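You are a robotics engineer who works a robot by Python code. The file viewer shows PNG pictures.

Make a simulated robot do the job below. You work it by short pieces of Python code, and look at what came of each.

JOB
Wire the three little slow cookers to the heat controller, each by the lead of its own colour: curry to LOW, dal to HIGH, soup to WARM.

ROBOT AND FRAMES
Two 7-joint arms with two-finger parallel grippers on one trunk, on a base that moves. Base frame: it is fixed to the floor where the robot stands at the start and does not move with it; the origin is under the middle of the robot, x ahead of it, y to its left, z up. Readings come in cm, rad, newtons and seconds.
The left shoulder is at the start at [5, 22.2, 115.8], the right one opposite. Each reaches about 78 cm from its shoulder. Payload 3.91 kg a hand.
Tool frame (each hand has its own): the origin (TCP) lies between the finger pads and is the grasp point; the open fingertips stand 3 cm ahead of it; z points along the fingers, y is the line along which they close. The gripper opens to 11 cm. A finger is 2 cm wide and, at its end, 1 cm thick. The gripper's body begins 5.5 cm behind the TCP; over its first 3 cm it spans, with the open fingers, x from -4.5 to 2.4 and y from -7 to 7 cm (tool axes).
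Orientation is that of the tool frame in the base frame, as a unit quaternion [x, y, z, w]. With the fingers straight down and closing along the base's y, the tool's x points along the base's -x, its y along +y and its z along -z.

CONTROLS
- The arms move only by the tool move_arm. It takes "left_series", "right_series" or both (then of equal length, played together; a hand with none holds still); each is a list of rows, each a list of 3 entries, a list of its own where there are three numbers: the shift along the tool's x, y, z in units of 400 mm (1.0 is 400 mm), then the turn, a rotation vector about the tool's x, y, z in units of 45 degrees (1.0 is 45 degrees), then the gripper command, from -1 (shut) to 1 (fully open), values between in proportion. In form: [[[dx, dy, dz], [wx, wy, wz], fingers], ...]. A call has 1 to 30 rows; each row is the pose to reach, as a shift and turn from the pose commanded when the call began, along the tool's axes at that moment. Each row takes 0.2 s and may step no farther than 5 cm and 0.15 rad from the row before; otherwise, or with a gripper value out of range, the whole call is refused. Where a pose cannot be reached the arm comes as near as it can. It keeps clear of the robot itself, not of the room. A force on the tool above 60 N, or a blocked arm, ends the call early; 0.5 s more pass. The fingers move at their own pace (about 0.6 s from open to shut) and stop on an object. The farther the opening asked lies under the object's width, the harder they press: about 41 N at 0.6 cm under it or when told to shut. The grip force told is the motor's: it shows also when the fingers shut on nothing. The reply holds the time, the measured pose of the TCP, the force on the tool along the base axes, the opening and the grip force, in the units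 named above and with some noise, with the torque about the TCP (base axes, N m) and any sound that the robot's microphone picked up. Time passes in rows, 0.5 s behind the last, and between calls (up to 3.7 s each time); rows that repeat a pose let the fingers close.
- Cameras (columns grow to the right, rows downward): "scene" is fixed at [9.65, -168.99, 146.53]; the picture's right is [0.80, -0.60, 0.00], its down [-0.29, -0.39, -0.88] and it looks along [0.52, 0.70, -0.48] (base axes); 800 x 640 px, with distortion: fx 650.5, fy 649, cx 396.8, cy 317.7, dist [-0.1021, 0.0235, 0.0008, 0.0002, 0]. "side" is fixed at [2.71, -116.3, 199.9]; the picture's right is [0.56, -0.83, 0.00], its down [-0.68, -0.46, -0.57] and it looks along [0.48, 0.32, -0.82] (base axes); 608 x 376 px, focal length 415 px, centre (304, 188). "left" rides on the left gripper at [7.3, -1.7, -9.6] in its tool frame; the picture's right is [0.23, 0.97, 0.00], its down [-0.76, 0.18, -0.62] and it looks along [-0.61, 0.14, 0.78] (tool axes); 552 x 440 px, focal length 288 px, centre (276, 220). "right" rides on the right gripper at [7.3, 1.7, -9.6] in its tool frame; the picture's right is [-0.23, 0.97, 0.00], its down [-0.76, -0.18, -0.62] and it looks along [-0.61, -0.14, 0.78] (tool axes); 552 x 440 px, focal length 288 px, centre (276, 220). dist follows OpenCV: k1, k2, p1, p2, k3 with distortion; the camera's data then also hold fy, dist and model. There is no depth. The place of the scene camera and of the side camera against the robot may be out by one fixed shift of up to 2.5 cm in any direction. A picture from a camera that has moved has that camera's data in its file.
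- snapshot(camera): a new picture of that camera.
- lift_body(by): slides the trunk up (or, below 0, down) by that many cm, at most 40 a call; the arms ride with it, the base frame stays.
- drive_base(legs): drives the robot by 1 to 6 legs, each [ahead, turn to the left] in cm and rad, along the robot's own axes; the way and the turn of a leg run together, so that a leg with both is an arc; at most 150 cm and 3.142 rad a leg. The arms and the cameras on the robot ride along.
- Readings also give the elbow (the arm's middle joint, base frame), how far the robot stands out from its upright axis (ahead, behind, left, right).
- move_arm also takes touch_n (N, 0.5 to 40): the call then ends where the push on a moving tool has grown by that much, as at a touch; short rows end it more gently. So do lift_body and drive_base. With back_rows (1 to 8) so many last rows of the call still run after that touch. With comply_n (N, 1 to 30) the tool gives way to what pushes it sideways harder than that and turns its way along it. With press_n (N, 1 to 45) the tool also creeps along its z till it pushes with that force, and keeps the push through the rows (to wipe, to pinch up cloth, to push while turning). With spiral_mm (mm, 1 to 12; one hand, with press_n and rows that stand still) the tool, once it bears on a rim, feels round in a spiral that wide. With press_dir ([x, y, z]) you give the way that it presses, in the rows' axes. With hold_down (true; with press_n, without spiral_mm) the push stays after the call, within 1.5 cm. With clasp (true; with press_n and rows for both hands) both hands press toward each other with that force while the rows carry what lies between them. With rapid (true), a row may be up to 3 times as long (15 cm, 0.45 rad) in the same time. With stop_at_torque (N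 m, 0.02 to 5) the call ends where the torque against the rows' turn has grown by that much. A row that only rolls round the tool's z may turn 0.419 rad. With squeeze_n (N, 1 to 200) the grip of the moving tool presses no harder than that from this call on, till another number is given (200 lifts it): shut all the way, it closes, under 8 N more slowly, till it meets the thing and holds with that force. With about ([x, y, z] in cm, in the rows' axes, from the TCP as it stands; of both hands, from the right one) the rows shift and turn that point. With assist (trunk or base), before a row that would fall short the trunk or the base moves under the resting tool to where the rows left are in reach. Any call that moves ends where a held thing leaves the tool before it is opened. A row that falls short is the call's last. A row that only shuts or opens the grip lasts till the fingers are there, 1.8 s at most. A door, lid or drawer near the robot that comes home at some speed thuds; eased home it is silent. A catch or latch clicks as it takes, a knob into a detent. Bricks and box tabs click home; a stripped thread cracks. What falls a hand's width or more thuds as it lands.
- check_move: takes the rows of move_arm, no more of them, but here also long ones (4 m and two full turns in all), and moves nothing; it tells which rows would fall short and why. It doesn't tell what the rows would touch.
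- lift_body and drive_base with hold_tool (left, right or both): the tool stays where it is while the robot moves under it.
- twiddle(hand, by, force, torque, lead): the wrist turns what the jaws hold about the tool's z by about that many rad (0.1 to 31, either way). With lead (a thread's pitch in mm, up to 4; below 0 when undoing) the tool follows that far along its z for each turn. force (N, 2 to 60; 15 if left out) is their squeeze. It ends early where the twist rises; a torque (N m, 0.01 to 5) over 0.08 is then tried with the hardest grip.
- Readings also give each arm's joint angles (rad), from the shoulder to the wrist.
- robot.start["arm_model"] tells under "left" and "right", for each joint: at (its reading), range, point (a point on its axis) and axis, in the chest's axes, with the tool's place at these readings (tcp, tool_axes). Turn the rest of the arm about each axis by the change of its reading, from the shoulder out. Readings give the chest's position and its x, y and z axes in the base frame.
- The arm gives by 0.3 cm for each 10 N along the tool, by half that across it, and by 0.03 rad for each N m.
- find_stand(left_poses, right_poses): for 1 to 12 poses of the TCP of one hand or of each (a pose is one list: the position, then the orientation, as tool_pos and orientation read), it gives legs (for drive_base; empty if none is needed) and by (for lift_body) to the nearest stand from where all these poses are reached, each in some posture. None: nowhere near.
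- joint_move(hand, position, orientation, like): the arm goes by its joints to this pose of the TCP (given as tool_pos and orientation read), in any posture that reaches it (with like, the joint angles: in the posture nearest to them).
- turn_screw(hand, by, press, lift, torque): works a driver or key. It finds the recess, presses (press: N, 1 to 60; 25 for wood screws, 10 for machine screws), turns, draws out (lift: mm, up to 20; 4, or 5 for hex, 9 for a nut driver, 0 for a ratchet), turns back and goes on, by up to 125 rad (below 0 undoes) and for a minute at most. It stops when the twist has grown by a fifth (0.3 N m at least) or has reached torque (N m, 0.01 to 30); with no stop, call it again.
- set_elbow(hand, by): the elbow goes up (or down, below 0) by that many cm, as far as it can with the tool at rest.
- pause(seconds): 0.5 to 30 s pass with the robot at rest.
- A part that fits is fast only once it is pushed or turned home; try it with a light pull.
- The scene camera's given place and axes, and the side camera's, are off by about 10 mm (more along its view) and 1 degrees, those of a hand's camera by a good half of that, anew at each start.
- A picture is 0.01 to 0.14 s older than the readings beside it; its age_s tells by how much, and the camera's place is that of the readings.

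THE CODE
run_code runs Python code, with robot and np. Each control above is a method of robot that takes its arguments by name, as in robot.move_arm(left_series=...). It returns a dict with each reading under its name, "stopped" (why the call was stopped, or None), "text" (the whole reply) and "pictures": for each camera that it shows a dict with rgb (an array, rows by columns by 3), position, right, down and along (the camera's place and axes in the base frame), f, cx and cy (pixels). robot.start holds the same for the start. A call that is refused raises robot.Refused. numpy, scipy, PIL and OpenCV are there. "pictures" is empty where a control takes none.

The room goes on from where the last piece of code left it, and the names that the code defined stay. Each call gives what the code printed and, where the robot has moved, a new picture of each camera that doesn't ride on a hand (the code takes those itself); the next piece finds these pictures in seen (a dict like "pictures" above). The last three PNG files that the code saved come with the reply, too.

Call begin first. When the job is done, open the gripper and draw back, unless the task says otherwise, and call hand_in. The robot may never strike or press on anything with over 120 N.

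Request:
begin()

```text
The code runs in /workdir/runs/start0.
time_s: 0.0
left_tool_pos: [47.55, 8.39, 115.08]
left_orientation: [0.0, 1.0, 0.0, 0.001]
left_contact_force: [0.0, -0.4, 1.0]
left_wrist_torque: [0.0, -0.02, 0.01]
left_width: 11.01
left_grasp_force: 0.0
left_joint angles: [2.066, 0.365, -1.709, 1.342, -1.131, 1.716, -2.162]
left_elbow: [30.23, 30.96, 129.16]
right_tool_pos: [30.74, -59.12, 109.92]
right_orientation: [0.0, 1.0, 0.0, 0.0]
right_contact_force: [-0.1, -0.4, -0.8]
right_wrist_torque: [0.0, -0.05, -0.02]
right_width: 11.0
right_grasp_force: 0.1
right_joint angles: [1.888, 0.215, 1.421, 1.428, 1.272, 1.688, 1.457]
right_elbow: [32.27, -30.39, 125.03]
trunk travel left (down, up): [-40.0, 8.2]
robot x, y, heading: [0.04, 0.36, -0.004]
stands out: [52.3, 29.3, 37.6, 66.1]
chest position: [-0.05, 0.02, 115.87]
chest axes: [[1.0, 0.0, 0.0], [0.0, 1.0, 0.0], [0.0, 0.0, 1.0]]
at 0 s; pictures: scene, side
```

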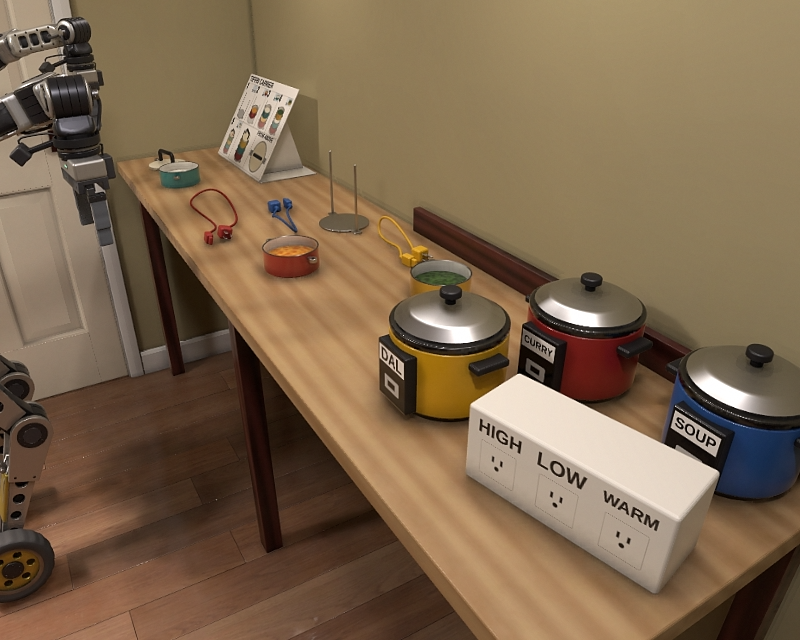

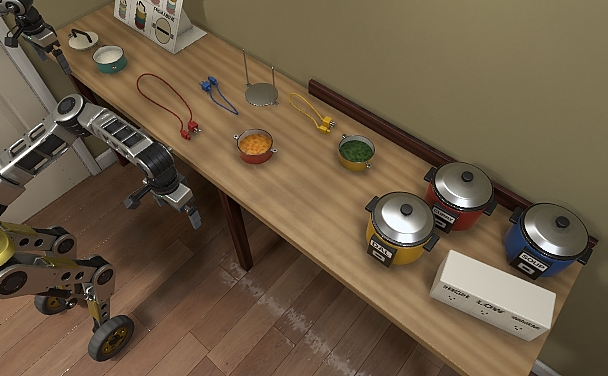

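```python
from PIL import Image
import cv2, json
print(robot.start.keys())
for k,v in robot.start['pictures'].items():
    print(k,{a:b for a,b in v.items() if a!='rgb'})
print(robot.start['arm_model'])
def crop(rgb,box,s,name):
    im=Image.fromarray(np.asarray(rgb).astype(np.uint8)).crop(box)
    im=im.resize((int(im.width*s),int(im.height*s)),Image.BICUBIC); im.save(name)
P=robot.start['pictures']
crop(P['scene']['rgb'],(360,250,800,620),2.6,'a.png')
crop(P['scene']['rgb'],(150,130,480,320),3.6,'b.png')
crop(P['side']['rgb'],(110,40,400,200),4,'c.png')
```

```text
dict_keys(['stopped', 'text', 'time_s', 'left_tool_pos', 'left_orientation', 'left_contact_force', 'left_wrist_torque', 'left_width', 'left_grasp_force', 'left_joint angles', 'left_elbow', 'right_tool_pos', 'right_orientation', 'right_contact_force', 'right_wrist_torque', 'right_width', 'right_grasp_force', 'right_joint angles', 'right_elbow', 'trunk travel left (down, up)', 'robot x, y, heading', 'stands out', 'chest position', 'chest axes', 'pictures', 'arm_model'])
scene {'position': array([   9.65, -168.99,  146.53]), 'right': array([ 0.8013, -0.5983,  0.    ]), 'down': array([-0.2892, -0.3873, -0.8754]), 'along': array([ 0.5238,  0.7015, -0.4833]), 'f': 650.5, 'cx': 396.8, 'cy': 317.7, 'fy': 649.0, 'dist': array([-0.1021,  0.0235,  0.0008,  0.0002,  0.    ]), 'model': 'radial', 'age_s': 0.038}
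right {'position': array([ 23.42, -57.5 , 119.75]), 'right': array([0.2262, 0.9741, 0.0017]), 'down': array([ 0.7605, -0.1777,  0.6245]), 'along': array([ 0.6087, -0.1399, -0.781 ]), 'f': 287.5, 'cx': 276.0, 'cy': 220.0, 'age_s': 0.025}
left {'position': array([ 40.36,   6.75, 124.82]), 'right': array([-0.2271,  0.9739, -0.0033]), 'down': array([0.7609, 0.1796, 0.6234]), 'along': array([ 0.6078,  0.139 , -0.7818]), 'f': 287.5, 'cx': 276.0, 'cy': 220.0, 'age_s': 0.021}
side {'position': array([   2.71, -116.3 ,  199.9 ]), 'right': array([ 0.5552, -0.8317,  0.    ]), 'down': array([-0.6819, -0.4552, -0.5725]), 'along': array([ 0.4762,  0.3179, -0.8199]), 'f': 414.8, 'cx': 304.0, 'cy': 188.0, 'age_s': 0.03}
{'left': {'at': [2.0663, 0.36425, -1.70938, 1.34286, -1.13028, 1.71636, -2.16211], 'range': [[-1.15192, 2.96706], [-0.40143, 2.56563], [-2.56563, 2.56563], [0.03491, 2.51327], [-2.86234, 2.86234], [-2.00713, 2.00713], [-3.00197, 3.00197]], 'point': [[5.0, 15.78, 0.0], [5.0, 22.22, 0.0], [12.34, 25.4, 3.97], [30.22, 30.98, 13.31], [36.74, 24.52, 15.5], [47.55, 8.44, 18.34], [47.55, 8.44, 12.84]], 'axis': [[0.0, -1.0, 0.0], [-0.4755, 0.0, 0.8797], [-0.822, -0.3563, -0.4443], [0.4276, 0.1291, -0.8947], [-0.5521, 0.821, -0.1453], [0.8298, 0.5581, 0.0006], [-0.0007, 0.0, 1.0]], 'slides': [False, False, False, False, False, False, False], 'tcp': [47.56, 8.44, -0.66], 'tool_axes': [[-1.0, -0.0008, -0.0007], [-0.0008, 1.0, 0.0], [0.0007, 0.0, -1.0]]}, 'right': {'at': [1.88932, 0.2152, 1.42157, 1.42803, 1.27217, 1.68843, 1.45718], 'range': [[-1.15192, 2.96706], [-0.40143, 2.56563], [-2.56563, 2.56563], [0.03491, 2.51327], [-2.86234, 2.86234], [-2.00713, 2.00713], [-3.00197, 3.00197]], 'point': [[5.0, -15.78, 0.0], [5.0, -22.22, 0.0], [13.28, -24.13, 2.73], [32.12, -30.51, 9.25],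 [32.99, -39.75, 10.92], [30.78, -59.08, 13.23], [30.78, -59.08, 7.73]], 'axis': [[0.0, -1.0, 0.0], [0.3131, 0.0, -0.9497], [0.9278, -0.2136, 0.3059], [0.2795, -0.1453, -0.9491], [-0.1126, -0.9866, 0.1178], [0.9935, -0.1134, 0.0], [0.0, -0.0006, -1.0]], 'slides': [False, False, False, False, False, False, False], 'tcp': [30.78, -59.09, -5.77], 'tool_axes': [[-1.0, 0.0001, 0.0], [0.0001, 1.0, -0.0006], [0.0, -0.0006, -1.0]]}}
at 0 s; pictures: a.png, b.png, c.png
```

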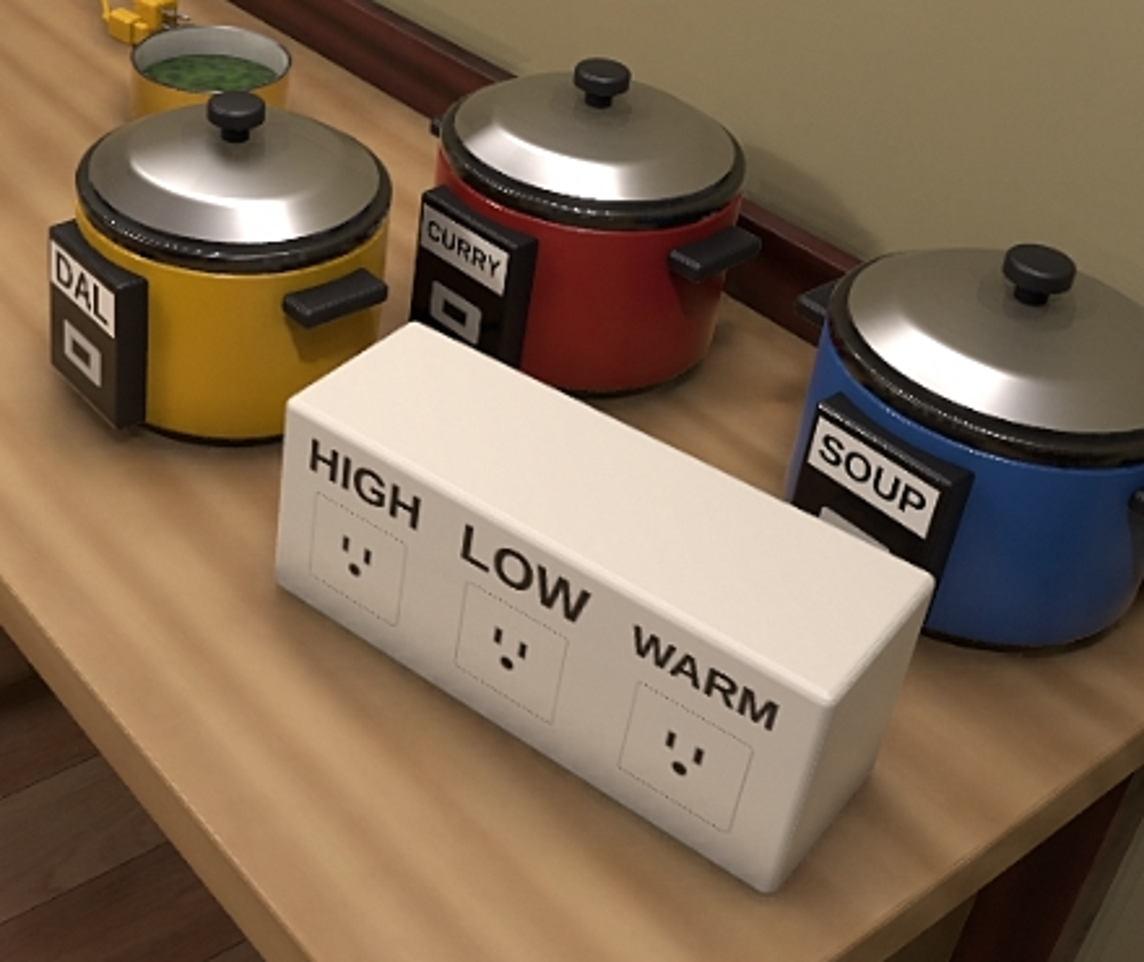

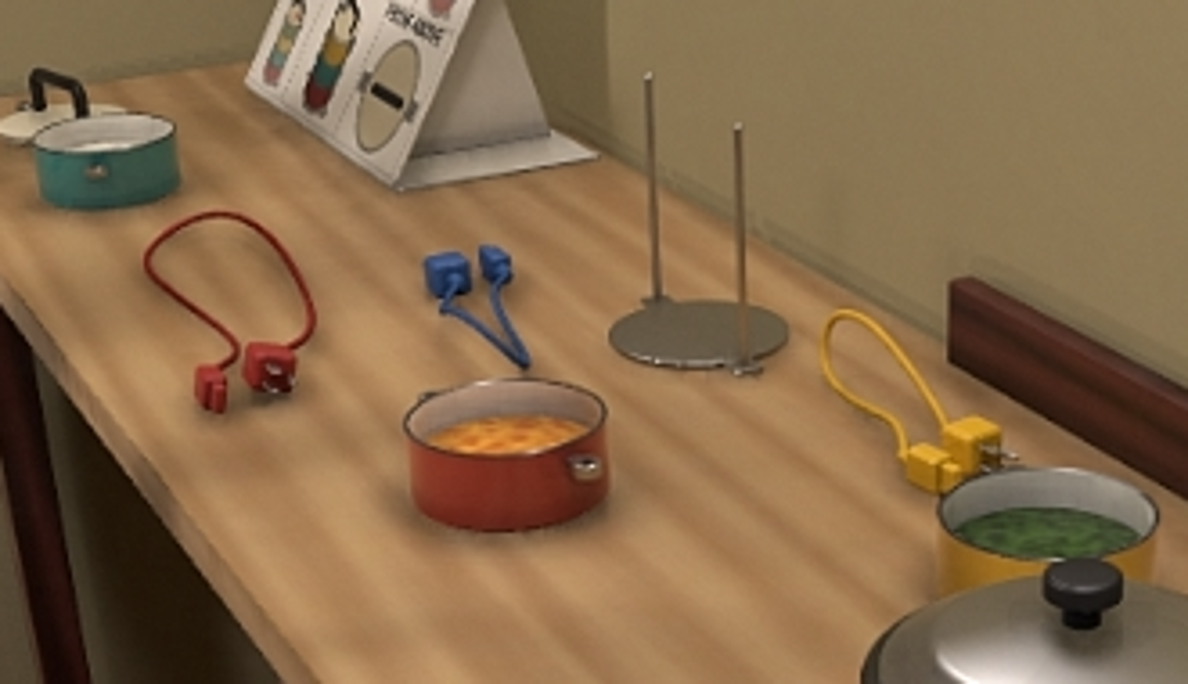

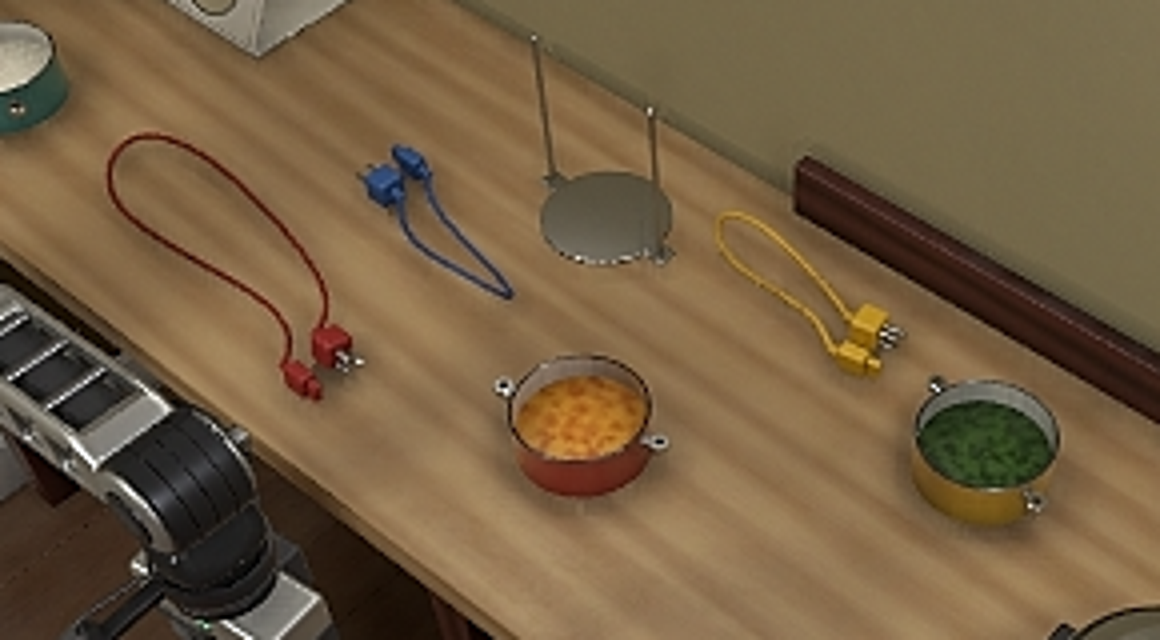

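```python
from scipy.spatial.transform import Rotation as Rot
np.set_printoptions(precision=2,suppress=True,linewidth=150)
def ray(c,u,v):
    fy=c.get('fy',c['f'])
    if 'dist' in c and c['dist'] is not None:
        K=np.array([[c['f'],0,c['cx']],[0,fy,c['cy']],[0,0,1]])
        x,y=cv2.undistortPoints(np.array([[[u,v]]],float),K,np.array(c['dist'],float))[0,0]
    else: x,y=(u-c['cx'])/c['f'],(v-c['cy'])/fy
    d=np.array(c['along'])+x*np.array(c['right'])+y*np.array(c['down'])
    return np.array(c['position'],float),d/np.linalg.norm(d)
def proj(c,p):
    p=np.atleast_2d(np.array(p,float))-c['position']
    z=p@c['along'];x=p@c['right']/z;y=p@c['down']/z
    if 'dist' in c and c['dist'] is not None:
        k1,k2,p1,p2,k3=c['dist'];r2=x*x+y*y;k=1+k1*r2+k2*r2**2+k3*r2**3
        x,y=x*k+2*p1*x*y+p2*(r2+2*x*x),y*k+p1*(r2+2*y*y)+2*p2*x*y
    return np.stack([c['cx']+c['f']*x,c['cy']+c.get('fy',c['f'])*y],-1).squeeze()
def tri(*obs):
    A=np.zeros((3,3));b=np.zeros(3);rs=[]
    for c,u,v in obs:
        o,d=ray(c,u,v);M=np.eye(3)-np.outer(d,d);A+=M;b+=M@o;rs.append((o,M))
    p=np.linalg.solve(A,b)
    return p,np.array([np.linalg.norm(M@(p-o)) for o,M in rs])
def onz(c,u,v,z):
    o,d=ray(c,u,v);return o+d*(z-o[2])/d[2]
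S,D=P['scene'],P['side']
for n,a,b in [('dalknob',(451,291),(406,208)),('curryknob',(592,278),(467,175)),('soupknob',(760,352),(562,221)),
 ('ctl TLF',(470,405),(436,281)),('ctl TLB',(519,374),(450,250)),('ctl TRF',(679,520),(549,329)),('ctl TRB',(719,471),(556,294)),
 ('red plug',(225,231),(193,126)),('red small',(208,237),(185,134)),('blue plug',(274,206),(206,86)),('blue small',(287,203),(212,80)),
 ('yel plug',(420,253),(327,121)),('yel small',(408,259),(324,129)),('rod',(330,150),(243.5,49.5)),('rod2',(355,165),(272.5,67)),
 ('HIGH',(497,464),(451,297)),('LOW',(556,500),(483,311)),('WARM',(623,540),(519,327)),('dal in',(392,386),(379,258)),('curry in',(535,371),(442,226))]:
    print(n,*tri((S,*a),(D,*b)))
crop(P['side']['rgb'],(350,150,608,376),4.5,'a.png')
Image.fromarray(P['right']['rgb']).save('b.png');Image.fromarray(P['left']['rgb']).save('c.png')
```

```text
dalknob [  67.39 -105.79  104.34] [0.62 0.62]
curryknob [  87.43 -115.45  104.4 ] [0.44 0.44]
soupknob [  87.38 -142.23  104.16] [0.19 0.19]
ctl TLF [  56.64 -121.55   97.49] [0.07 0.07]
ctl TLB [  66.33 -120.97   98.15] [0.37 0.37]
ctl TRF [  60.16 -149.22   97.8 ] [0.15 0.15]
ctl TRB [  69.74 -148.1    98.26] [0.21 0.21]
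red plug [ 66.07 -24.67  89.18] [1.26 1.26]
red small [ 61.72 -24.57  88.68] [1.37 1.37]
blue plug [ 85.07 -13.91  88.7 ] [1.34 1.34]
blue small [ 89.3  -13.34  88.49] [1.28 1.28]
yel plug [ 96.04 -63.36  88.61] [0.89 0.89]
yel small [ 91.77 -64.62  88.77] [1.03 1.03]
rod [ 95.32 -27.26 105.09] [1.03 1.03]
rod2 [ 93.7  -41.34 104.6 ] [1.1 1.1]
HIGH [  57.37 -126.89   91.4 ] [0.52 0.52]
LOW [  58.74 -135.46   91.01] [0.46 0.46]
WARM [  59.56 -144.5    91.5 ] [0.51 0.51]
dal in [  56.71 -105.47   91.65] [0.48 0.48]
curry in [  75.83 -116.13   92.39] [0.57 0.57]
at 0 s; pictures: a.png, b.png, c.png
```

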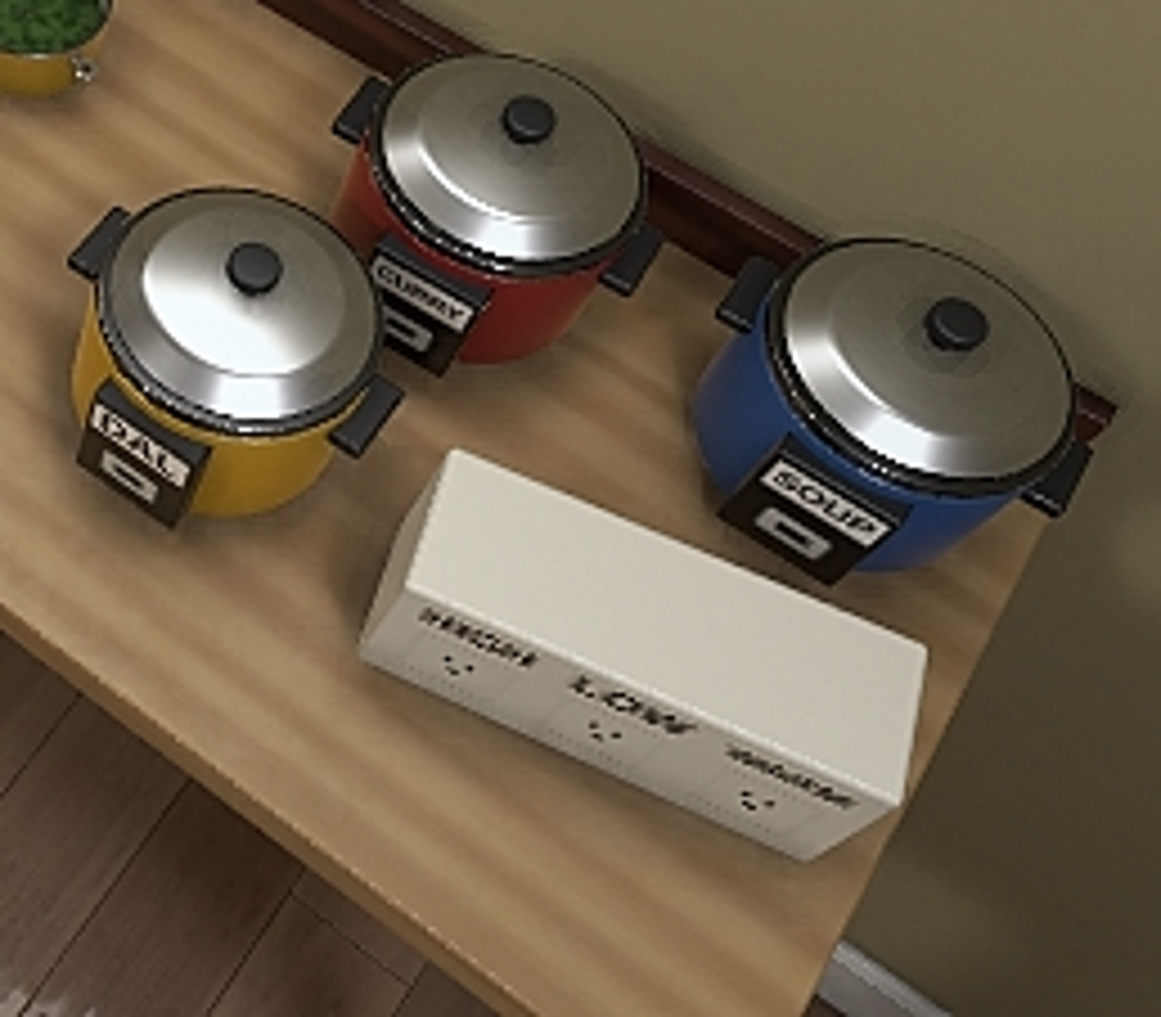

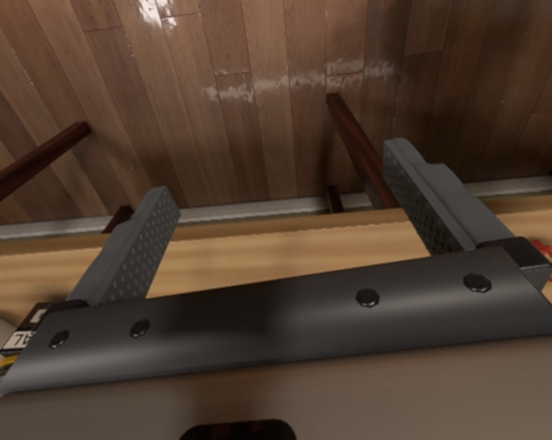

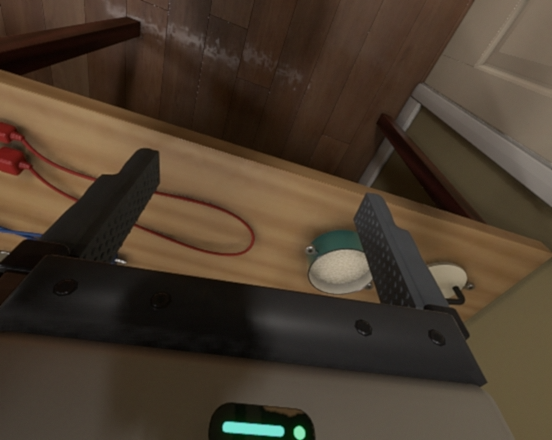

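```python
for n,c,u,v in [('edge',S,117,162),('edge',S,230,316),('edge',S,350,480),('edge',S,470,630),('edgeD',D,100,102),('edgeD',D,230,195),('edgeD',D,350,280),('edgeD',D,470,368),('right edge',D,530,365),('right edge',D,585,262),('right edge',S,800,537),('right edge',S,660,628)]:
    print(n,onz(c,u,v,87))
print('leg foot',tri((S,272,548),(D,246,268)),onz(S,272,548,0),onz(D,246,268,0))
print('wheel',onz(S,15,597,0),onz(D,112,358,0), onz(D,50,315,0))
def L(pts,c=D,z=87.5):
    q=np.array([onz(c,110+u/4,40+v/4,z) for u,v in pts]);print(q.round(0).tolist());return np.linalg.norm(np.diff(q,axis=0),axis=1).sum()
print('red',L([(288,365),(285,325),(240,288),(170,248),(120,205),(108,170),(140,137),(190,145),(250,195),(305,255),(325,295),(322,328)]))
print('blue',L([(398,200),(410,235),(450,268),(510,296),(480,250),(440,205),(422,175)]))
print('yel',L([(840,352),(800,308),(750,275),(720,240),(728,215),(760,222),(810,275),(855,315)]))
for n,u,v in [('redbowl',255,144),('yelbowl',357,149),('teal',108,53)]: print(n,onz(D,u,v,92))
```

```text
edge [63.34 66.94 87.  ]
edge [ 48.97 -62.91  87.  ]
edge [  42.9  -114.22   87.  ]
edge [  40.48 -140.24   87.  ]
edgeD [58.18 15.94 87.  ]
edgeD [ 52.47 -53.89  87.  ]
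edgeD [  48.8  -101.43   87.  ]
edgeD [  45.24 -138.75   87.  ]
right edge [  54.45 -151.25   87.  ]
right edge [  92.18 -156.31   87.  ]
right edge [  80.38 -155.89   87.  ]
right edge [  56.15 -152.29   87.  ]
leg foot (array([ 60.67, -39.89,  -5.33]), array([0.92, 0.92])) [ 57.94 -44.53   0.  ] [ 60.09 -41.87   0.  ]
wheel [ -7.53 -19.76   0.  ] [ -8.71 -18.43   0.  ] [-11.86  21.86   0.  ]
[[64.0, -22.0, 88.0], [68.0, -18.0, 88.0], [69.0, -11.0, 88.0], [69.0, -2.0, 88.0], [71.0, 7.0, 88.0], [74.0, 12.0, 88.0], [79.0, 13.0, 88.0], [81.0, 8.0, 88.0], [79.0, -3.0, 88.0], [76.0, -13.0, 88.0], [73.0, -18.0, 88.0], [69.0, -21.0, 87.0]]
red 78.58400101101533
[[87.0, -15.0, 87.0], [83.0, -20.0, 88.0], [82.0, -26.0, 88.0], [82.0, -33.0, 88.0], [86.0, -27.0, 88.0], [88.0, -19.0, 88.0], [91.0, -15.0, 88.0]]
blue 38.60466437260145
[[94.0, -63.0, 88.0], [96.0, -57.0, 87.0], [97.0, -50.0, 88.0], [100.0, -45.0, 88.0], [103.0, -44.0, 88.0], [104.0, -47.0, 88.0], [100.0, -55.0, 88.0], [98.0, -61.0, 88.0]]
yel 41.05568035004496
redbowl [ 71.35 -50.29  92.  ]
yelbowl [ 88.8  -80.46  92.  ]
teal [76.93 30.   92.  ]
at 0 s; pictures: none, as the robot has not moved
```

```python
ST={'r':robot.start}
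GR={'left':1.0,'right':1.0}
CMD={}
def pose(h,r=None):
    r=r or ST['r'];return np.array(r[h+'_tool_pos'],float),Rot.from_quat(r[h+'_orientation'])
def upd(r):
    if r and 'left_tool_pos' in r: ST['r']=r
    return r
def rep(h=None,r=None):
    r=r or ST['r']
    for k in ([h] if h else ['left','right']):
        p,R=pose(k,r);M=R.as_matrix()
        print(k,'p',p,'x',M[:,0].round(3),'z',M[:,2].round(3),'F',r[k+'_contact_force'],'T',r[k+'_wrist_torque'],'w',r[k+'_width'],'g',r[k+'_grasp_force'])
    print('  t',r['time_s'],'stopped',r['stopped'],'base',r['robot x, y, heading'],'chest',r['chest position'])
    ex=[l for l in r['text'].split('\n') if not any(l.startswith(s) for s in ('left_','right_','time_s','trunk tr','robot x','stands out','chest'))]
    if ex: print('  ',ex)
R0=Rot.from_quat([0,1,0,0])
def ori(yaw=0,tilt=0,roll=0):
    # yaw deg about base z; tilt deg: fingers lean toward tool -x (ahead at yaw 0); roll about the heading
    return Rot.from_euler('z',yaw,degrees=True)*Rot.from_euler('x',roll,degrees=True)*Rot.from_euler('y',-tilt,degrees=True)*R0
def mkrows(p0,Ra,wps,g,step=3.0,astep=0.12,hold=0):
    rows=[];p,R=p0,Ra
    for p1,R1 in wps:
        p1=np.array(p1,float);rv=(R.inv()*R1).as_rotvec()
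        n=max(1,int(np.ceil(np.linalg.norm(p1-p)/step)),int(np.ceil(np.linalg.norm(rv)/astep)))
        for i in range(1,n+1):
            rows.append((p+(p1-p)*i/n,R*Rot.from_rotvec(rv*i/n)))
        p,R=p1,R1
    rows+= [rows[-1]]*hold
    return rows
def enc(p0,Ra,rows,g):
    return [[(Ra.inv().apply(p-p0)/40).tolist(),((Ra.inv()*R).as_rotvec()/(np.pi/4)).tolist(),float(g)] for p,R in rows]
def cmd(h):
    return CMD.get(h) or pose(h)
def path(h,wps,g=None,step=3.0,astep=0.12,hold=0,quiet=False,**kw):
    if g is not None: GR[h]=g
    p0,Ra=cmd(h);rows=mkrows(p0,Ra,wps,GR[h],step,astep,hold)
    while rows:
        ch,rows=rows[:30],rows[30:]
        r=upd(robot.move_arm(**{h+'_series':enc(p0,Ra,ch,GR[h])},**kw))
        p0,Ra=ch[-1];pm,Rm=pose(h)
        bad=np.linalg.norm(pm-p0)>0.6 or (Rm.inv()*Ra).magnitude()>0.05
        if r['stopped'] or bad or 'press_n' in kw or 'comply_n' in kw:
            CMD.pop(h,None)
            if bad: print('!! off target',pm-p0,(Rm.inv()*Ra).magnitude())
            break
        CMD[h]=(p0,Ra)
    if not quiet or r['stopped']: rep(h)
    return r
def go(h,p=None,R=None,**kw):
    p0,Ra=cmd(h)
    return path(h,[(p0 if p is None else p,Ra if R is None else R)],**kw)
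def rel(h,d,**kw):
    return go(h,cmd(h)[0]+np.array(d,float),**kw)
def chk(h,wps):
    p0,Ra=cmd(h)
    r=robot.check_move(**{h+'_series':enc(p0,Ra,[(np.array(p,float),R) for p,R in wps],GR[h])});print(r['text']);return r
def drive(legs,**kw):
    r=upd(robot.drive_base(legs=legs,**kw));CMD.clear();rep();return r
def lift(by,**kw):
    r=upd(robot.lift_body(by=by,**kw));CMD.clear();rep();return r
PIC={}
def snap(cam,name=None,s=2,save=True):
    r=robot.snapshot(camera=cam);upd(r);c=r['pictures'][cam]
    if cam in('left','right'): c['tool']=pose(cam)
    if name:
        PIC[name]=c
        if save: crop(c['rgb'],(0,0,c['rgb'].shape[1],c['rgb'].shape[0]),s,name+'.png')
    return c
drive([[15,0]])
print(ST['r']['stands out'])
chk('left',[([62,-10,105],ori(0,0)),([62,-22,98],ori(0,0))])
```

```text
left p [ 62.57   8.35 115.15] x [-1.  0. -0.] z [ 0.  0. -1.] F [0.5, -0.4, -0.5] T [0.01, 0.0, 0.0] w 11.01 g 0.1
right p [ 45.72 -59.18 110.02] x [-1.  0.  0.] z [ 0.  0. -1.] F [0.0, -0.5, 0.0] T [-0.02, -0.01, 0.0] w 11.0 g 0.0
  t 1.7 stopped None base [15.04, 0.18, 0.004] chest [14.96, 0.06, 115.79]
[52.3, 29.3, 37.6, 66.1]
left hand would fall short: row 2 (row 2: joint 2 at its end (1 is at the shoulder); short by 7.3 cm and 0.0 rad; no clear posture reaches the last pose from here; it does with the tool turned by [-0.524, 0.0, 0.0] rad about the base axes; with assist the robot looks for a place from which the rows are in reach)
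at 2 s; pictures: scene, side
```

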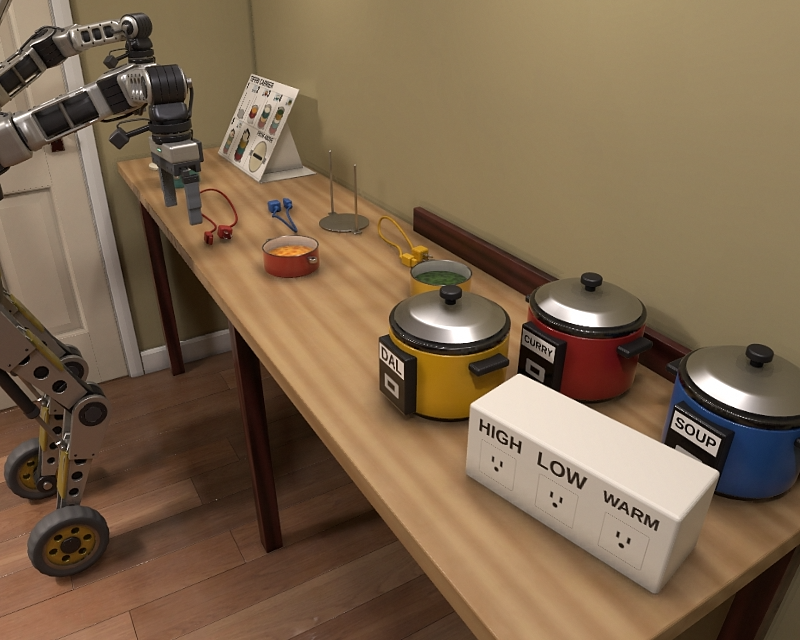

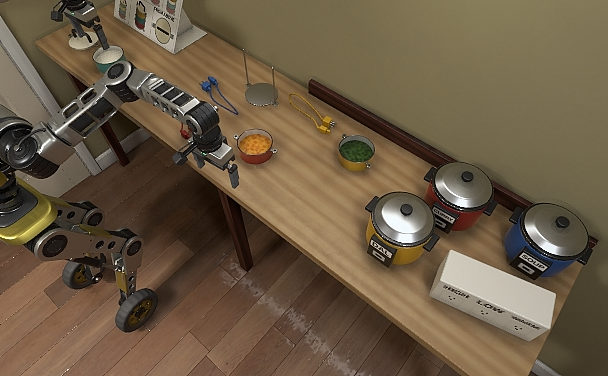

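```python
path('right',[([58,-30,110],ori(0,0)),([64,-26,99],ori(0,0))])
c=snap('right','r1')
print(c['position'],c['along'])
```

```text
!! off target [-3.71 -2.6   6.73] 0.0028284252391303703
right p [ 60.29 -28.6  105.73] x [-1.  0.  0.] z [-0. -0. -1.] F [-1.5, 0.3, -0.8] T [-0.03, 0.0, 0.01] w 11.0 g 0.1
  t 5.7 stopped None base [14.7, 0.12, 0.002] chest [14.99, 0.07, 115.83]
   ["right hand out of reach, approached as far as the arm can: row 13 (row 13: the arm would meet the robot's body; short by 0.3 cm and 0.0 rad)", "right joints allow a turn about the tool's z of: [0.0, -5.411]"]
[ 52.97 -26.88 115.31] [ 0.61 -0.14 -0.78]
at 6 s; pictures: scene, side, r1.png
```

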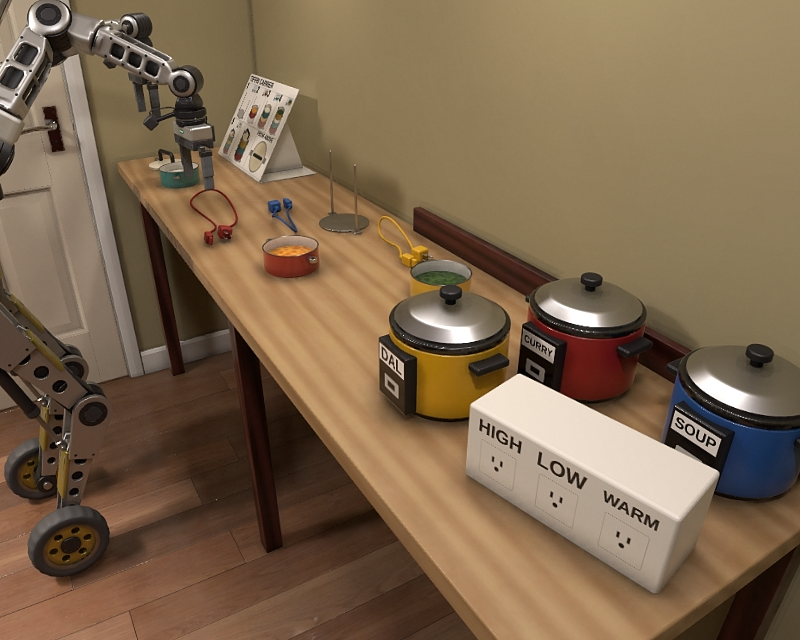

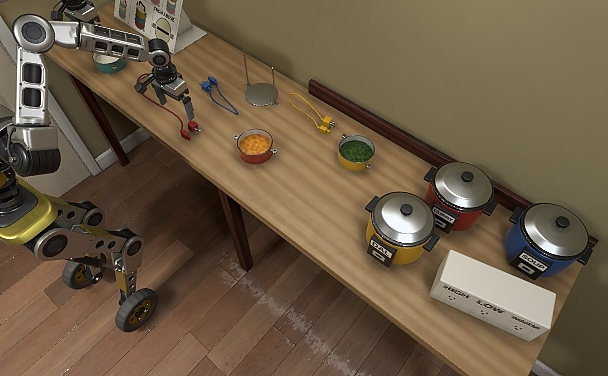

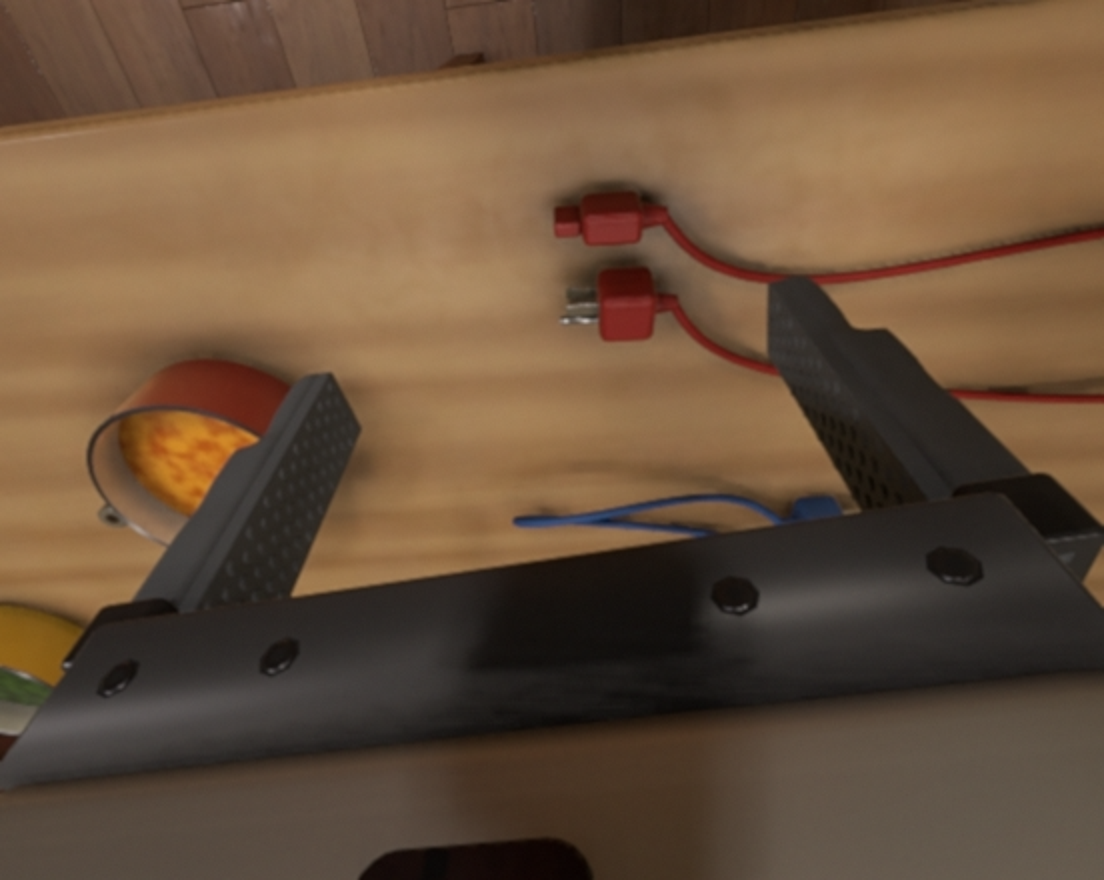

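```python
AM=robot.start['arm_model']
from scipy.optimize import least_squares
def fk(h,q,pts=False):
    m=AM[h];R=np.eye(3);t=np.zeros(3);ps=[]
    for i in range(7):
        a=np.array(m['axis'][i]);a/=np.linalg.norm(a);p=np.array(m['point'][i])
        ps.append(R@p+t)
        Ri=Rot.from_rotvec(a*(q[i]-m['at'][i])).as_matrix()
        t=t+R@(p-Ri@p);R=R@Ri
    T=R@np.array(m['tcp'])+t;A=R@np.array(m['tool_axes']).T
    return (T,A,np.array(ps)) if pts else (T,A)
def chest(r=None):
    r=r or ST['r'];return np.array(r['chest position']),np.array(r['chest axes']).T
r=ST['r'];print(r['right_joint angles'],r['right_elbow'],r['left_joint angles'])
T,A,ps=fk('right',r['right_joint angles'],True);cp,cA=chest();print(cp+cA@T,r['right_tool_pos']);print(A);print(ps+cp)
T,A,ps=fk('right',np.zeros(7),True);print(T,A,ps)
T,A,ps=fk('left',np.zeros(7),True);print(T,A,ps)
crop(PIC['r1']['rgb'],(255,80,375,190),8,'a.png')
```

```text
[2.463, -0.349, 2.564, 1.693, 0.693, 1.086, 2.47] [39.03, -12.86, 136.83] [2.066, 0.365, -1.71, 1.344, -1.131, 1.716, -2.161]
[ 60.34 -28.32 105.75] [60.29, -28.6, 105.73]
[[-1.  0. -0.]
 [ 0.  1. -0.]
 [ 0. -0. -1.]]
[[ 19.99 -15.71 115.83]
 [ 19.99 -22.15 115.83]
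 [ 25.26 -19.1  122.36]
 [ 39.08 -13.   136.84]
 [ 46.82 -17.52 133.9 ]
 [ 60.37 -28.32 124.75]
 [ 60.36 -28.32 119.25]]
[  4.99 -22.23 -77.57] [[-1.  0. -0.]
 [ 0.  1. -0.]
 [ 0. -0. -1.]] [[  5.   -15.78   0.  ]
 [  5.   -22.22   0.  ]
 [  5.   -22.22  -8.93]
 [  7.   -22.23 -29.76]
 [  4.99 -22.23 -38.98]
 [  4.99 -22.23 -58.57]
 [  4.99 -22.23 -64.07]]
[  5.01  22.22 -77.57] [[-1.  0.  0.]
 [ 0.  1. -0.]
 [-0. -0. -1.]] [[  5.    15.78   0.  ]
 [  5.    22.22   0.  ]
 [  5.    22.22  -8.93]
 [  7.    22.21 -29.77]
 [  5.    22.22 -38.99]
 [  5.01  22.22 -58.57]
 [  5.01  22.22 -64.07]]
at 6 s; pictures: a.png
```

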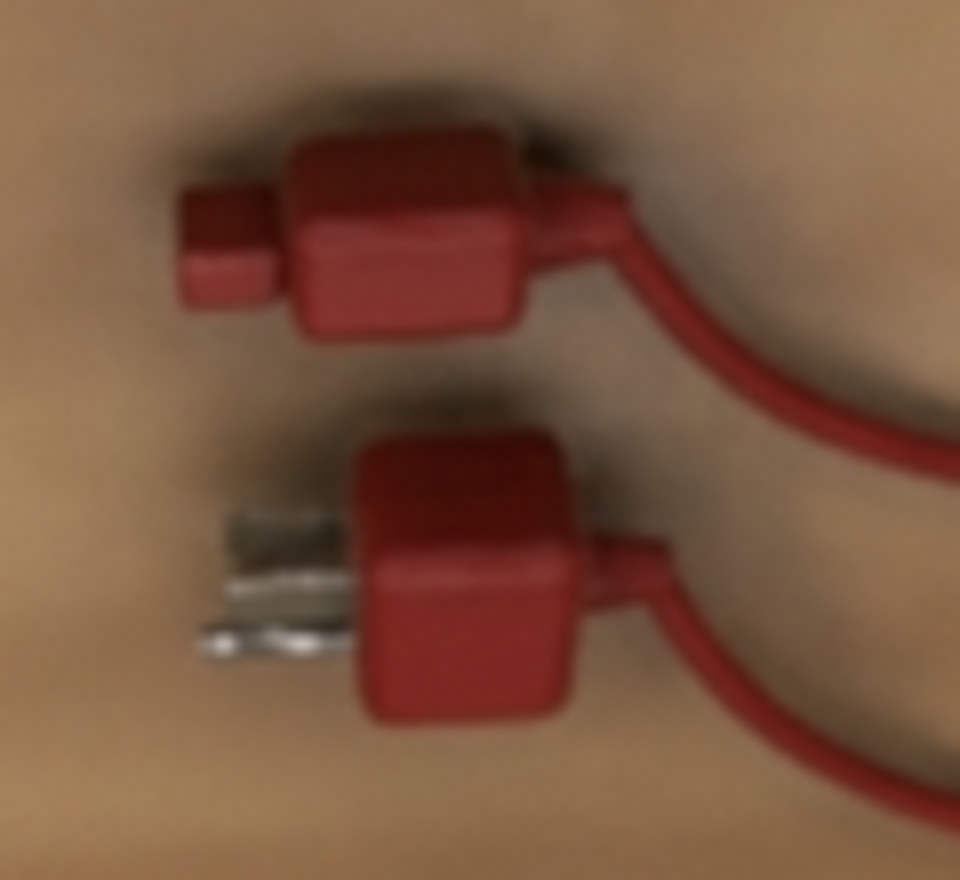

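```python
def ik(h,p,R,base=None,cz=None,q0=None,n=12,pref=None,verbose=False):
    if base is None: cp,cA=chest()
    else: cp=np.array([base[0],base[1],cz or 115.8]);cA=Rot.from_euler('z',base[2]).as_matrix()
    if cz: cp=np.array([cp[0],cp[1],cz])
    T0=cA.T@(np.array(p,float)-cp);A0=cA.T@R.as_matrix()
    lim=np.array(AM[h]['range']);mid=lim.mean(1);hw=(lim[:,1]-lim[:,0])/2
    def res(q):
        T,A=fk(h,q)
        reg=0.15*((q-mid)/hw)**3 if pref is None else 0.1*(q-pref)
        return np.r_[T-T0,30*Rot.from_matrix(A0.T@A).as_rotvec(),reg]
    sols=[];rng=np.random.default_rng(0);s=1 if h=='right' else -1
    st=[np.array(q0)] if q0 is not None else [np.array([1.0,0.5,s*0.8,1.3,s*1.2,1.2,s*1.0]),np.array([1.0,0.5,s*0.8,1.3,s*1.2,1.2,-s*1.5])]+[mid+hw*rng.uniform(-.7,.7,7) for _ in range(n)]
    for x in st:
        o=least_squares(res,np.clip(x,lim[:,0]+.031,lim[:,1]-.031),bounds=(lim[:,0]+.03,lim[:,1]-.03),max_nfev=60)
        e=np.linalg.norm(o.fun[:6])
        if e<0.3 and not any(np.abs(o.x-t[1]).max()<0.2 for t in sols): sols.append((o.cost,o.x,cp+cA@fk(h,o.x,True)[2][3]))
    sols.sort(key=lambda t:t[0])
    if verbose:
        for c,q,e in sols: print('  ',round(c,4),q,'elbow',e)
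        if not sols: print('   none')
    return sols
def jm(h,p,R,like=None):
    kw={} if like is None else {'like':[float(x) for x in like]}
    r=upd(robot.joint_move(hand=h,position=[float(x) for x in p],orientation=R.as_quat().tolist(),**kw));CMD.pop(h,None);rep(h);print(r[h+'_joint angles'],r[h+'_elbow']);return r
for cz in (115.8,123.5):
  for p,R in [([60,-28,105],ori(0,0)),([64,-30,95],ori(0,0)),([64,-30,95],ori(90,0)),([64,-25,92],ori(-90,0))]:
    print(cz,p);ik('right',p,R,cz=cz,verbose=True,n=5)
```

```text
115.8 [60, -28, 105]
   0.0053 [ 1.91  0.98 -1.75  1.72  1.77 -1.64  0.73] elbow [ 37.34 -45.73 121.51]
115.8 [64, -30, 95]
   0.0031 [ 1.58  0.93 -1.64  1.54  1.58 -1.51  0.61] elbow [ 39.31 -44.87 115.85]
   0.0197 [ 2.06 -0.37  2.39  1.55 -2.13 -1.03 -0.82] elbow [ 45.56 -12.62 127.86]
115.8 [64, -30, 95]
   0.0047 [ 1.63  0.93 -1.72  1.55 -1.53  1.47  2.18] elbow [ 39.36 -44.82 116.68]
   0.015 [-1.01  2.42  0.63  1.55 -1.09  1.08  2.07] elbow [ 40.46 -40.93 126.66]
   0.0177 [ 2.1  -0.33  2.46  1.54  0.94  0.99  0.79] elbow [ 45.41 -13.7  128.92]
   0.0225 [ 2.08 -0.35  2.42  1.55 -2.16 -1.01 -2.38] elbow [ 45.5  -13.06 128.31]
115.8 [64, -25, 92]
   0.005 [ 1.5   0.83 -1.63  1.56  1.52 -1.46  2.31] elbow [ 41.47 -42.78 114.18]
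   0.0225 [-1.12  2.51  0.71  1.56  1.99 -1.03  2.22] elbow [ 42.93 -38.76 125.17]
123.5 [60, -28, 105]
   0.0036 [ 1.66  1.   -1.68  1.76  1.61 -1.54  0.75] elbow [ 37.59 -46.19 124.93]
123.5 [64, -30, 95]
   0.002 [ 1.34  0.9  -1.54  1.49  1.44 -1.41  0.6 ] elbow [ 39.43 -44.32 119.  ]
   0.0181 [ 1.86 -0.37  2.36  1.49 -1.97 -0.94 -0.88] elbow [ 47.49 -12.78 130.27]
   0.024 [ 0.86 -0.37  0.79  1.49  2.31  1.89  2.41] elbow [ 42.29 -12.68 106.11]
123.5 [64, -30, 95]
   0.0039 [ 1.39  0.9  -1.62  1.49 -1.67  1.37  2.17] elbow [ 39.62 -44.31 119.88]
   0.0168 [ 1.9  -0.33  2.44  1.49  1.1   0.89  0.72] elbow [ 47.54 -13.81 131.34]
   0.021 [ 0.86 -0.37  0.79  1.49  2.31  1.89  0.84] elbow [ 42.29 -12.68 106.11]
   0.0214 [ 1.89 -0.34  2.41  1.49 -2.02 -0.91 -2.44] elbow [ 47.52 -13.48 131.02]
   0.0554 [-1.12  2.54  0.46  1.51 -1.    0.83  2.03] elbow [ 43.27 -38.36 132.73]
123.5 [64, -25, 92]
   0.004 [ 1.24  0.79 -1.49  1.49  1.35 -1.4   2.28] elbow [ 41.19 -41.88 116.38]
   0.0242 [ 0.67 -0.33  0.51  1.49  2.54  1.93 -2.05] elbow [ 39.06 -13.3  102.34]
at 6 s; pictures: none, as the robot has not moved
```

```python
lift(7.5)
s=ik('right',[55,-35,116],ori(0,0),verbose=True,n=4)
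jm('right',[55,-35,116],ori(0,0),like=[1.9,1.0,-1.75,1.8,1.77,-1.64,0.73])
```

```text
left p [ 62.6    8.39 122.53] x [-1. -0. -0.] z [ 0.  0. -1.] F [-0.7, -0.7, -0.5] T [-0.02, 0.01, 0.0] w 11.01 g 0.0
right p [ 60.38 -28.49 113.1 ] x [-1.  0.  0.] z [ 0.  0. -1.] F [-0.5, 0.0, 0.6] T [-0.01, -0.03, -0.01] w 11.0 g 0.1
  t 7.1 stopped None base [14.7, 0.12, 0.002] chest [14.97, -0.01, 123.25]
   0.0078 [ 2.03  1.22 -1.73  1.82  1.79 -1.79  0.61] elbow [ 30.94 -49.5  128.29]
   0.0213 [ 2.45 -0.37  2.27  1.82 -2.34 -1.2  -1.  ] elbow [ 38.95 -12.85 144.27]
Traceback (most recent call last):
  File "code8", line 4, in <module>
    jm('right',[55,-35,116],ori(0,0),like=[1.9,1.0,-1.75,1.8,1.77,-1.64,0.73])
    ~~^^^^^^^^^^^^^^^^^^^^^^^^^^^^^^^^^^^^^^^^^^^^^^^^^^^^^^^^^^^^^^^^^^^^^^^^
  File "code7", line 25, in jm
    r=upd(robot.joint_move(hand=h,position=[float(x) for x in p],orientation=R.as_quat().tolist(),**kw));CMD.pop(h,None);rep(h);print(r[h+'_joint angles'],r[h+'_elbow']);return r
          ~~~~~~~~~~~~~~~~^^^^^^^^^^^^^^^^^^^^^^^^^^^^^^^^^^^^^^^^^^^^^^^^^^^^^^^^^^^^^^^^^^^^^^^^^^^^^
Refused: it found no way there; nothing moved
at 7 s; pictures: scene, side
```

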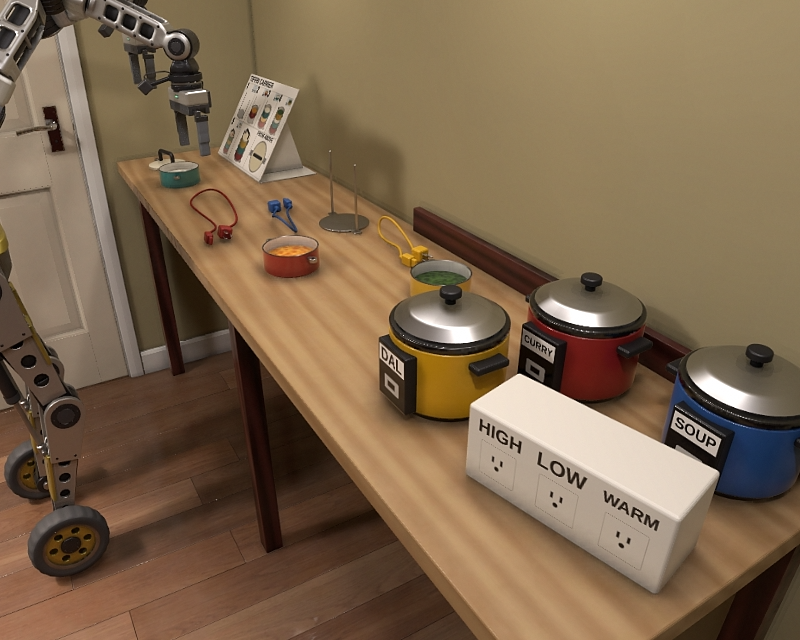

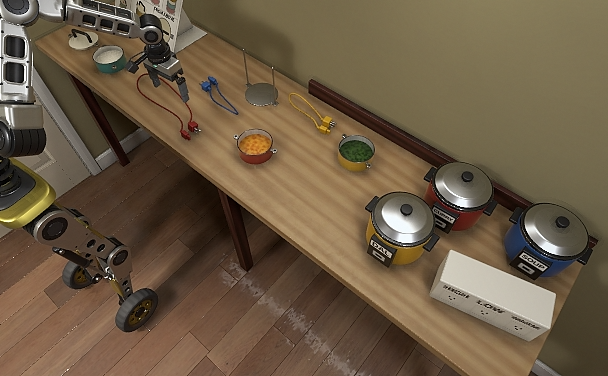

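```python
def qpose(h,q):
    cp,cA=chest();T,A,ps=fk(h,q,True);return cp+cA@T,Rot.from_matrix(cA@A),cp+ps@cA.T
qs=[np.array(ST['r']['right_joint angles']),np.array([1.9,0.2,1.6,1.5,1.1,1.3,1.5]),np.array([1.2,0.5,0.7,1.3,1.3,0.5,1.2]),np.array([0.9,0.6,-0.3,1.3,1.5,-0.3,1.0]),np.array([1.3,0.8,-1.1,1.5,1.6,-1.0,0.8]),np.array([1.9,1.0,-1.75,1.7,1.77,-1.64,0.73])]
for a,b in zip(qs[:-1],qs[1:]):
    for t in (0,0.33,0.66,1):
        p,R,ps=qpose('right',a+(b-a)*t);print(p,R.as_matrix()[:,2],'elbow',ps[3],'wrist',ps[5])
    print()
```

```text
[ 60.28 -28.41 113.06] [-0. -0. -1.] elbow [ 39.13 -12.97 144.15] wrist [ 60.33 -28.41 132.06]
[ 57.93 -40.46 111.4 ] [-0.01  0.03 -1.  ] elbow [ 43.35 -18.72 141.44] wrist [ 58.1  -40.95 130.39]
[ 51.78 -52.29 110.63] [-0.05 -0.04 -1.  ] elbow [ 46.14 -24.46 137.39] wrist [ 52.67 -51.49 129.59]
[ 42.85 -62.42 112.7 ] [-0.16 -0.18 -0.97] elbow [ 47.22 -30.1  132.48] wrist [ 45.85 -58.92 131.14]

[ 42.85 -62.42 112.7 ] [-0.16 -0.18 -0.97] elbow [ 47.22 -30.1  132.48] wrist [ 45.85 -58.92 131.14]
[ 36.76 -72.59 121.17] [-0.41 -0.63 -0.66] elbow [ 47.66 -32.84 126.49] wrist [ 44.55 -60.63 133.71]
[ 37.68 -76.62 134.  ] [-0.47 -0.88 -0.09] elbow [ 46.65 -35.33 120.75] wrist [ 46.69 -59.99 135.77]
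[ 48.38 -74.   143.83] [-0.18 -0.86  0.47] elbow [ 44.28 -37.63 115.42] wrist [ 51.88 -57.64 134.81]

[ 48.38 -74.   143.83] [-0.18 -0.86  0.47] elbow [ 44.28 -37.63 115.42] wrist [ 51.88 -57.64 134.81]
[ 63.01 -62.53 149.04] [ 0.28 -0.59  0.76] elbow [ 43.33 -37.98 113.46] wrist [ 57.77 -51.35 134.6 ]
[ 76.61 -47.28 143.38] [ 0.71 -0.15  0.69] elbow [ 42.17 -38.27 111.42] wrist [ 63.18 -44.35 130.26]
[ 83.93 -31.66 127.2 ] [0.91 0.3  0.28] elbow [ 40.65 -38.56 109.26] wrist [ 66.61 -37.35 121.86]

[ 83.93 -31.66 127.2 ] [0.91 0.3  0.28] elbow [ 40.65 -38.56 109.26] wrist [ 66.61 -37.35 121.86]
[ 82.31 -22.11 125.03] [0.82 0.57 0.02] elbow [ 41.48 -39.79 112.35] wrist [ 66.7  -32.93 124.64]
[ 78.9  -16.8  119.62] [ 0.67  0.67 -0.32] elbow [ 41.73 -41.03 115.34] wrist [ 66.15 -29.54 125.62]
[ 74.16 -16.24 112.64] [ 0.47  0.59 -0.65] elbow [ 41.42 -42.35 118.23] wrist [ 65.21 -27.48 125.08]

[ 74.16 -16.24 112.64] [ 0.47  0.59 -0.65] elbow [ 41.42 -42.35 118.23] wrist [ 65.21 -27.48 125.08]
[ 70.02 -19.   111.92] [ 0.33  0.43 -0.84] elbow [ 40.7  -43.65 122.24] wrist [ 63.78 -27.23 127.87]
[ 65.48 -23.63 111.64] [ 0.18  0.23 -0.96] elbow [ 39.15 -44.94 125.74] wrist [ 62.12 -27.92 129.84]
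[ 60.18 -29.19 112.19] [-0.    0.01 -1.  ] elbow [ 36.86 -46.22 128.64] wrist [ 60.23 -29.44 131.18]
at 7 s; pictures: none, as the robot has not moved
```

```python
qs[4]=np.array([1.45,0.9,-1.1,1.5,1.6,-1.0,0.8]);qs[5]=np.array([2.0,1.1,-1.75,1.7,1.77,-1.7,0.7])
for q in qs[1:]:
    p,R,ps=qpose('right',q);print('to',p)
    jm('right',p,R,like=q)
```

```text
to [ 42.85 -62.42 112.7 ]
right p [ 42.98 -62.52 112.72] x [-0.99  0.03  0.16] z [-0.16 -0.18 -0.97] F [0.6, 0.1, 0.7] T [0.0, 0.0, 0.04] w 11.0 g 0.1
  t 9.3 stopped None base [14.7, 0.12, 0.002] chest [14.93, -0.01, 123.28]
[1.885, 0.204, 1.588, 1.492, 1.115, 1.314, 1.494] [47.19, -29.91, 132.38]
to [ 48.34 -73.99 143.87]
right p [ 48.42 -73.91 143.75] x [-0.28  0.51  0.81] z [-0.19 -0.86  0.47] F [0.4, 0.2, -0.4] T [0.02, -0.02, 0.0] w 11.0 g 0.2
  t 14.5 stopped None base [14.7, 0.12, 0.002] chest [14.94, -0.02, 123.26]
[-0.311, 2.389, -0.407, 1.3, 0.476, -1.482, -0.733] [28.02, -43.12, 142.74]
to [ 83.9  -31.67 127.22]
right p [ 83.94 -31.59 127.2 ] x [-0.35  0.93  0.13] z [0.91 0.3  0.28] F [0.4, -0.6, 0.2] T [0.0, -0.01, 0.01] w 11.0 g 0.0
  t 20.2 stopped None base [14.7, 0.12, 0.002] chest [14.91, -0.04, 123.98]
[1.545, 0.951, -1.597, 1.299, 1.658, 0.333, 1.618] [38.82, -45.45, 123.31]
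to [ 75.39 -21.8  121.59]
right p [ 75.38 -21.83 121.62] x [-0.79  0.41 -0.47] z [ 0.62  0.52 -0.58] F [0.0, -0.9, -0.4] T [-0.02, 0.0, -0.02] w 11.0 g 0.0
  t 22.6 stopped None base [14.7, 0.12, 0.002] chest [14.94, -0.09, 124.15]
[1.41, 0.89, -1.045, 1.503, 1.573, -1.025, 0.798] [39.93, -44.61, 122.09]
to [ 59.33 -33.32 116.72]
right p [ 59.26 -33.39 116.69] x [-0.99  0.1  -0.05] z [ 0.05  0.01 -1.  ] F [1.2, 0.4, 0.6] T [0.0, -0.02, -0.01] w 11.0 g 0.0
  t 24.3 stopped None base [14.7, 0.12, 0.002] chest [14.99, 0.03, 124.0]
[1.93, 1.108, -1.655, 1.702, 1.74, -1.737, 0.705] [34.14, -47.91, 129.16]
at 24 s; pictures: scene, side
```

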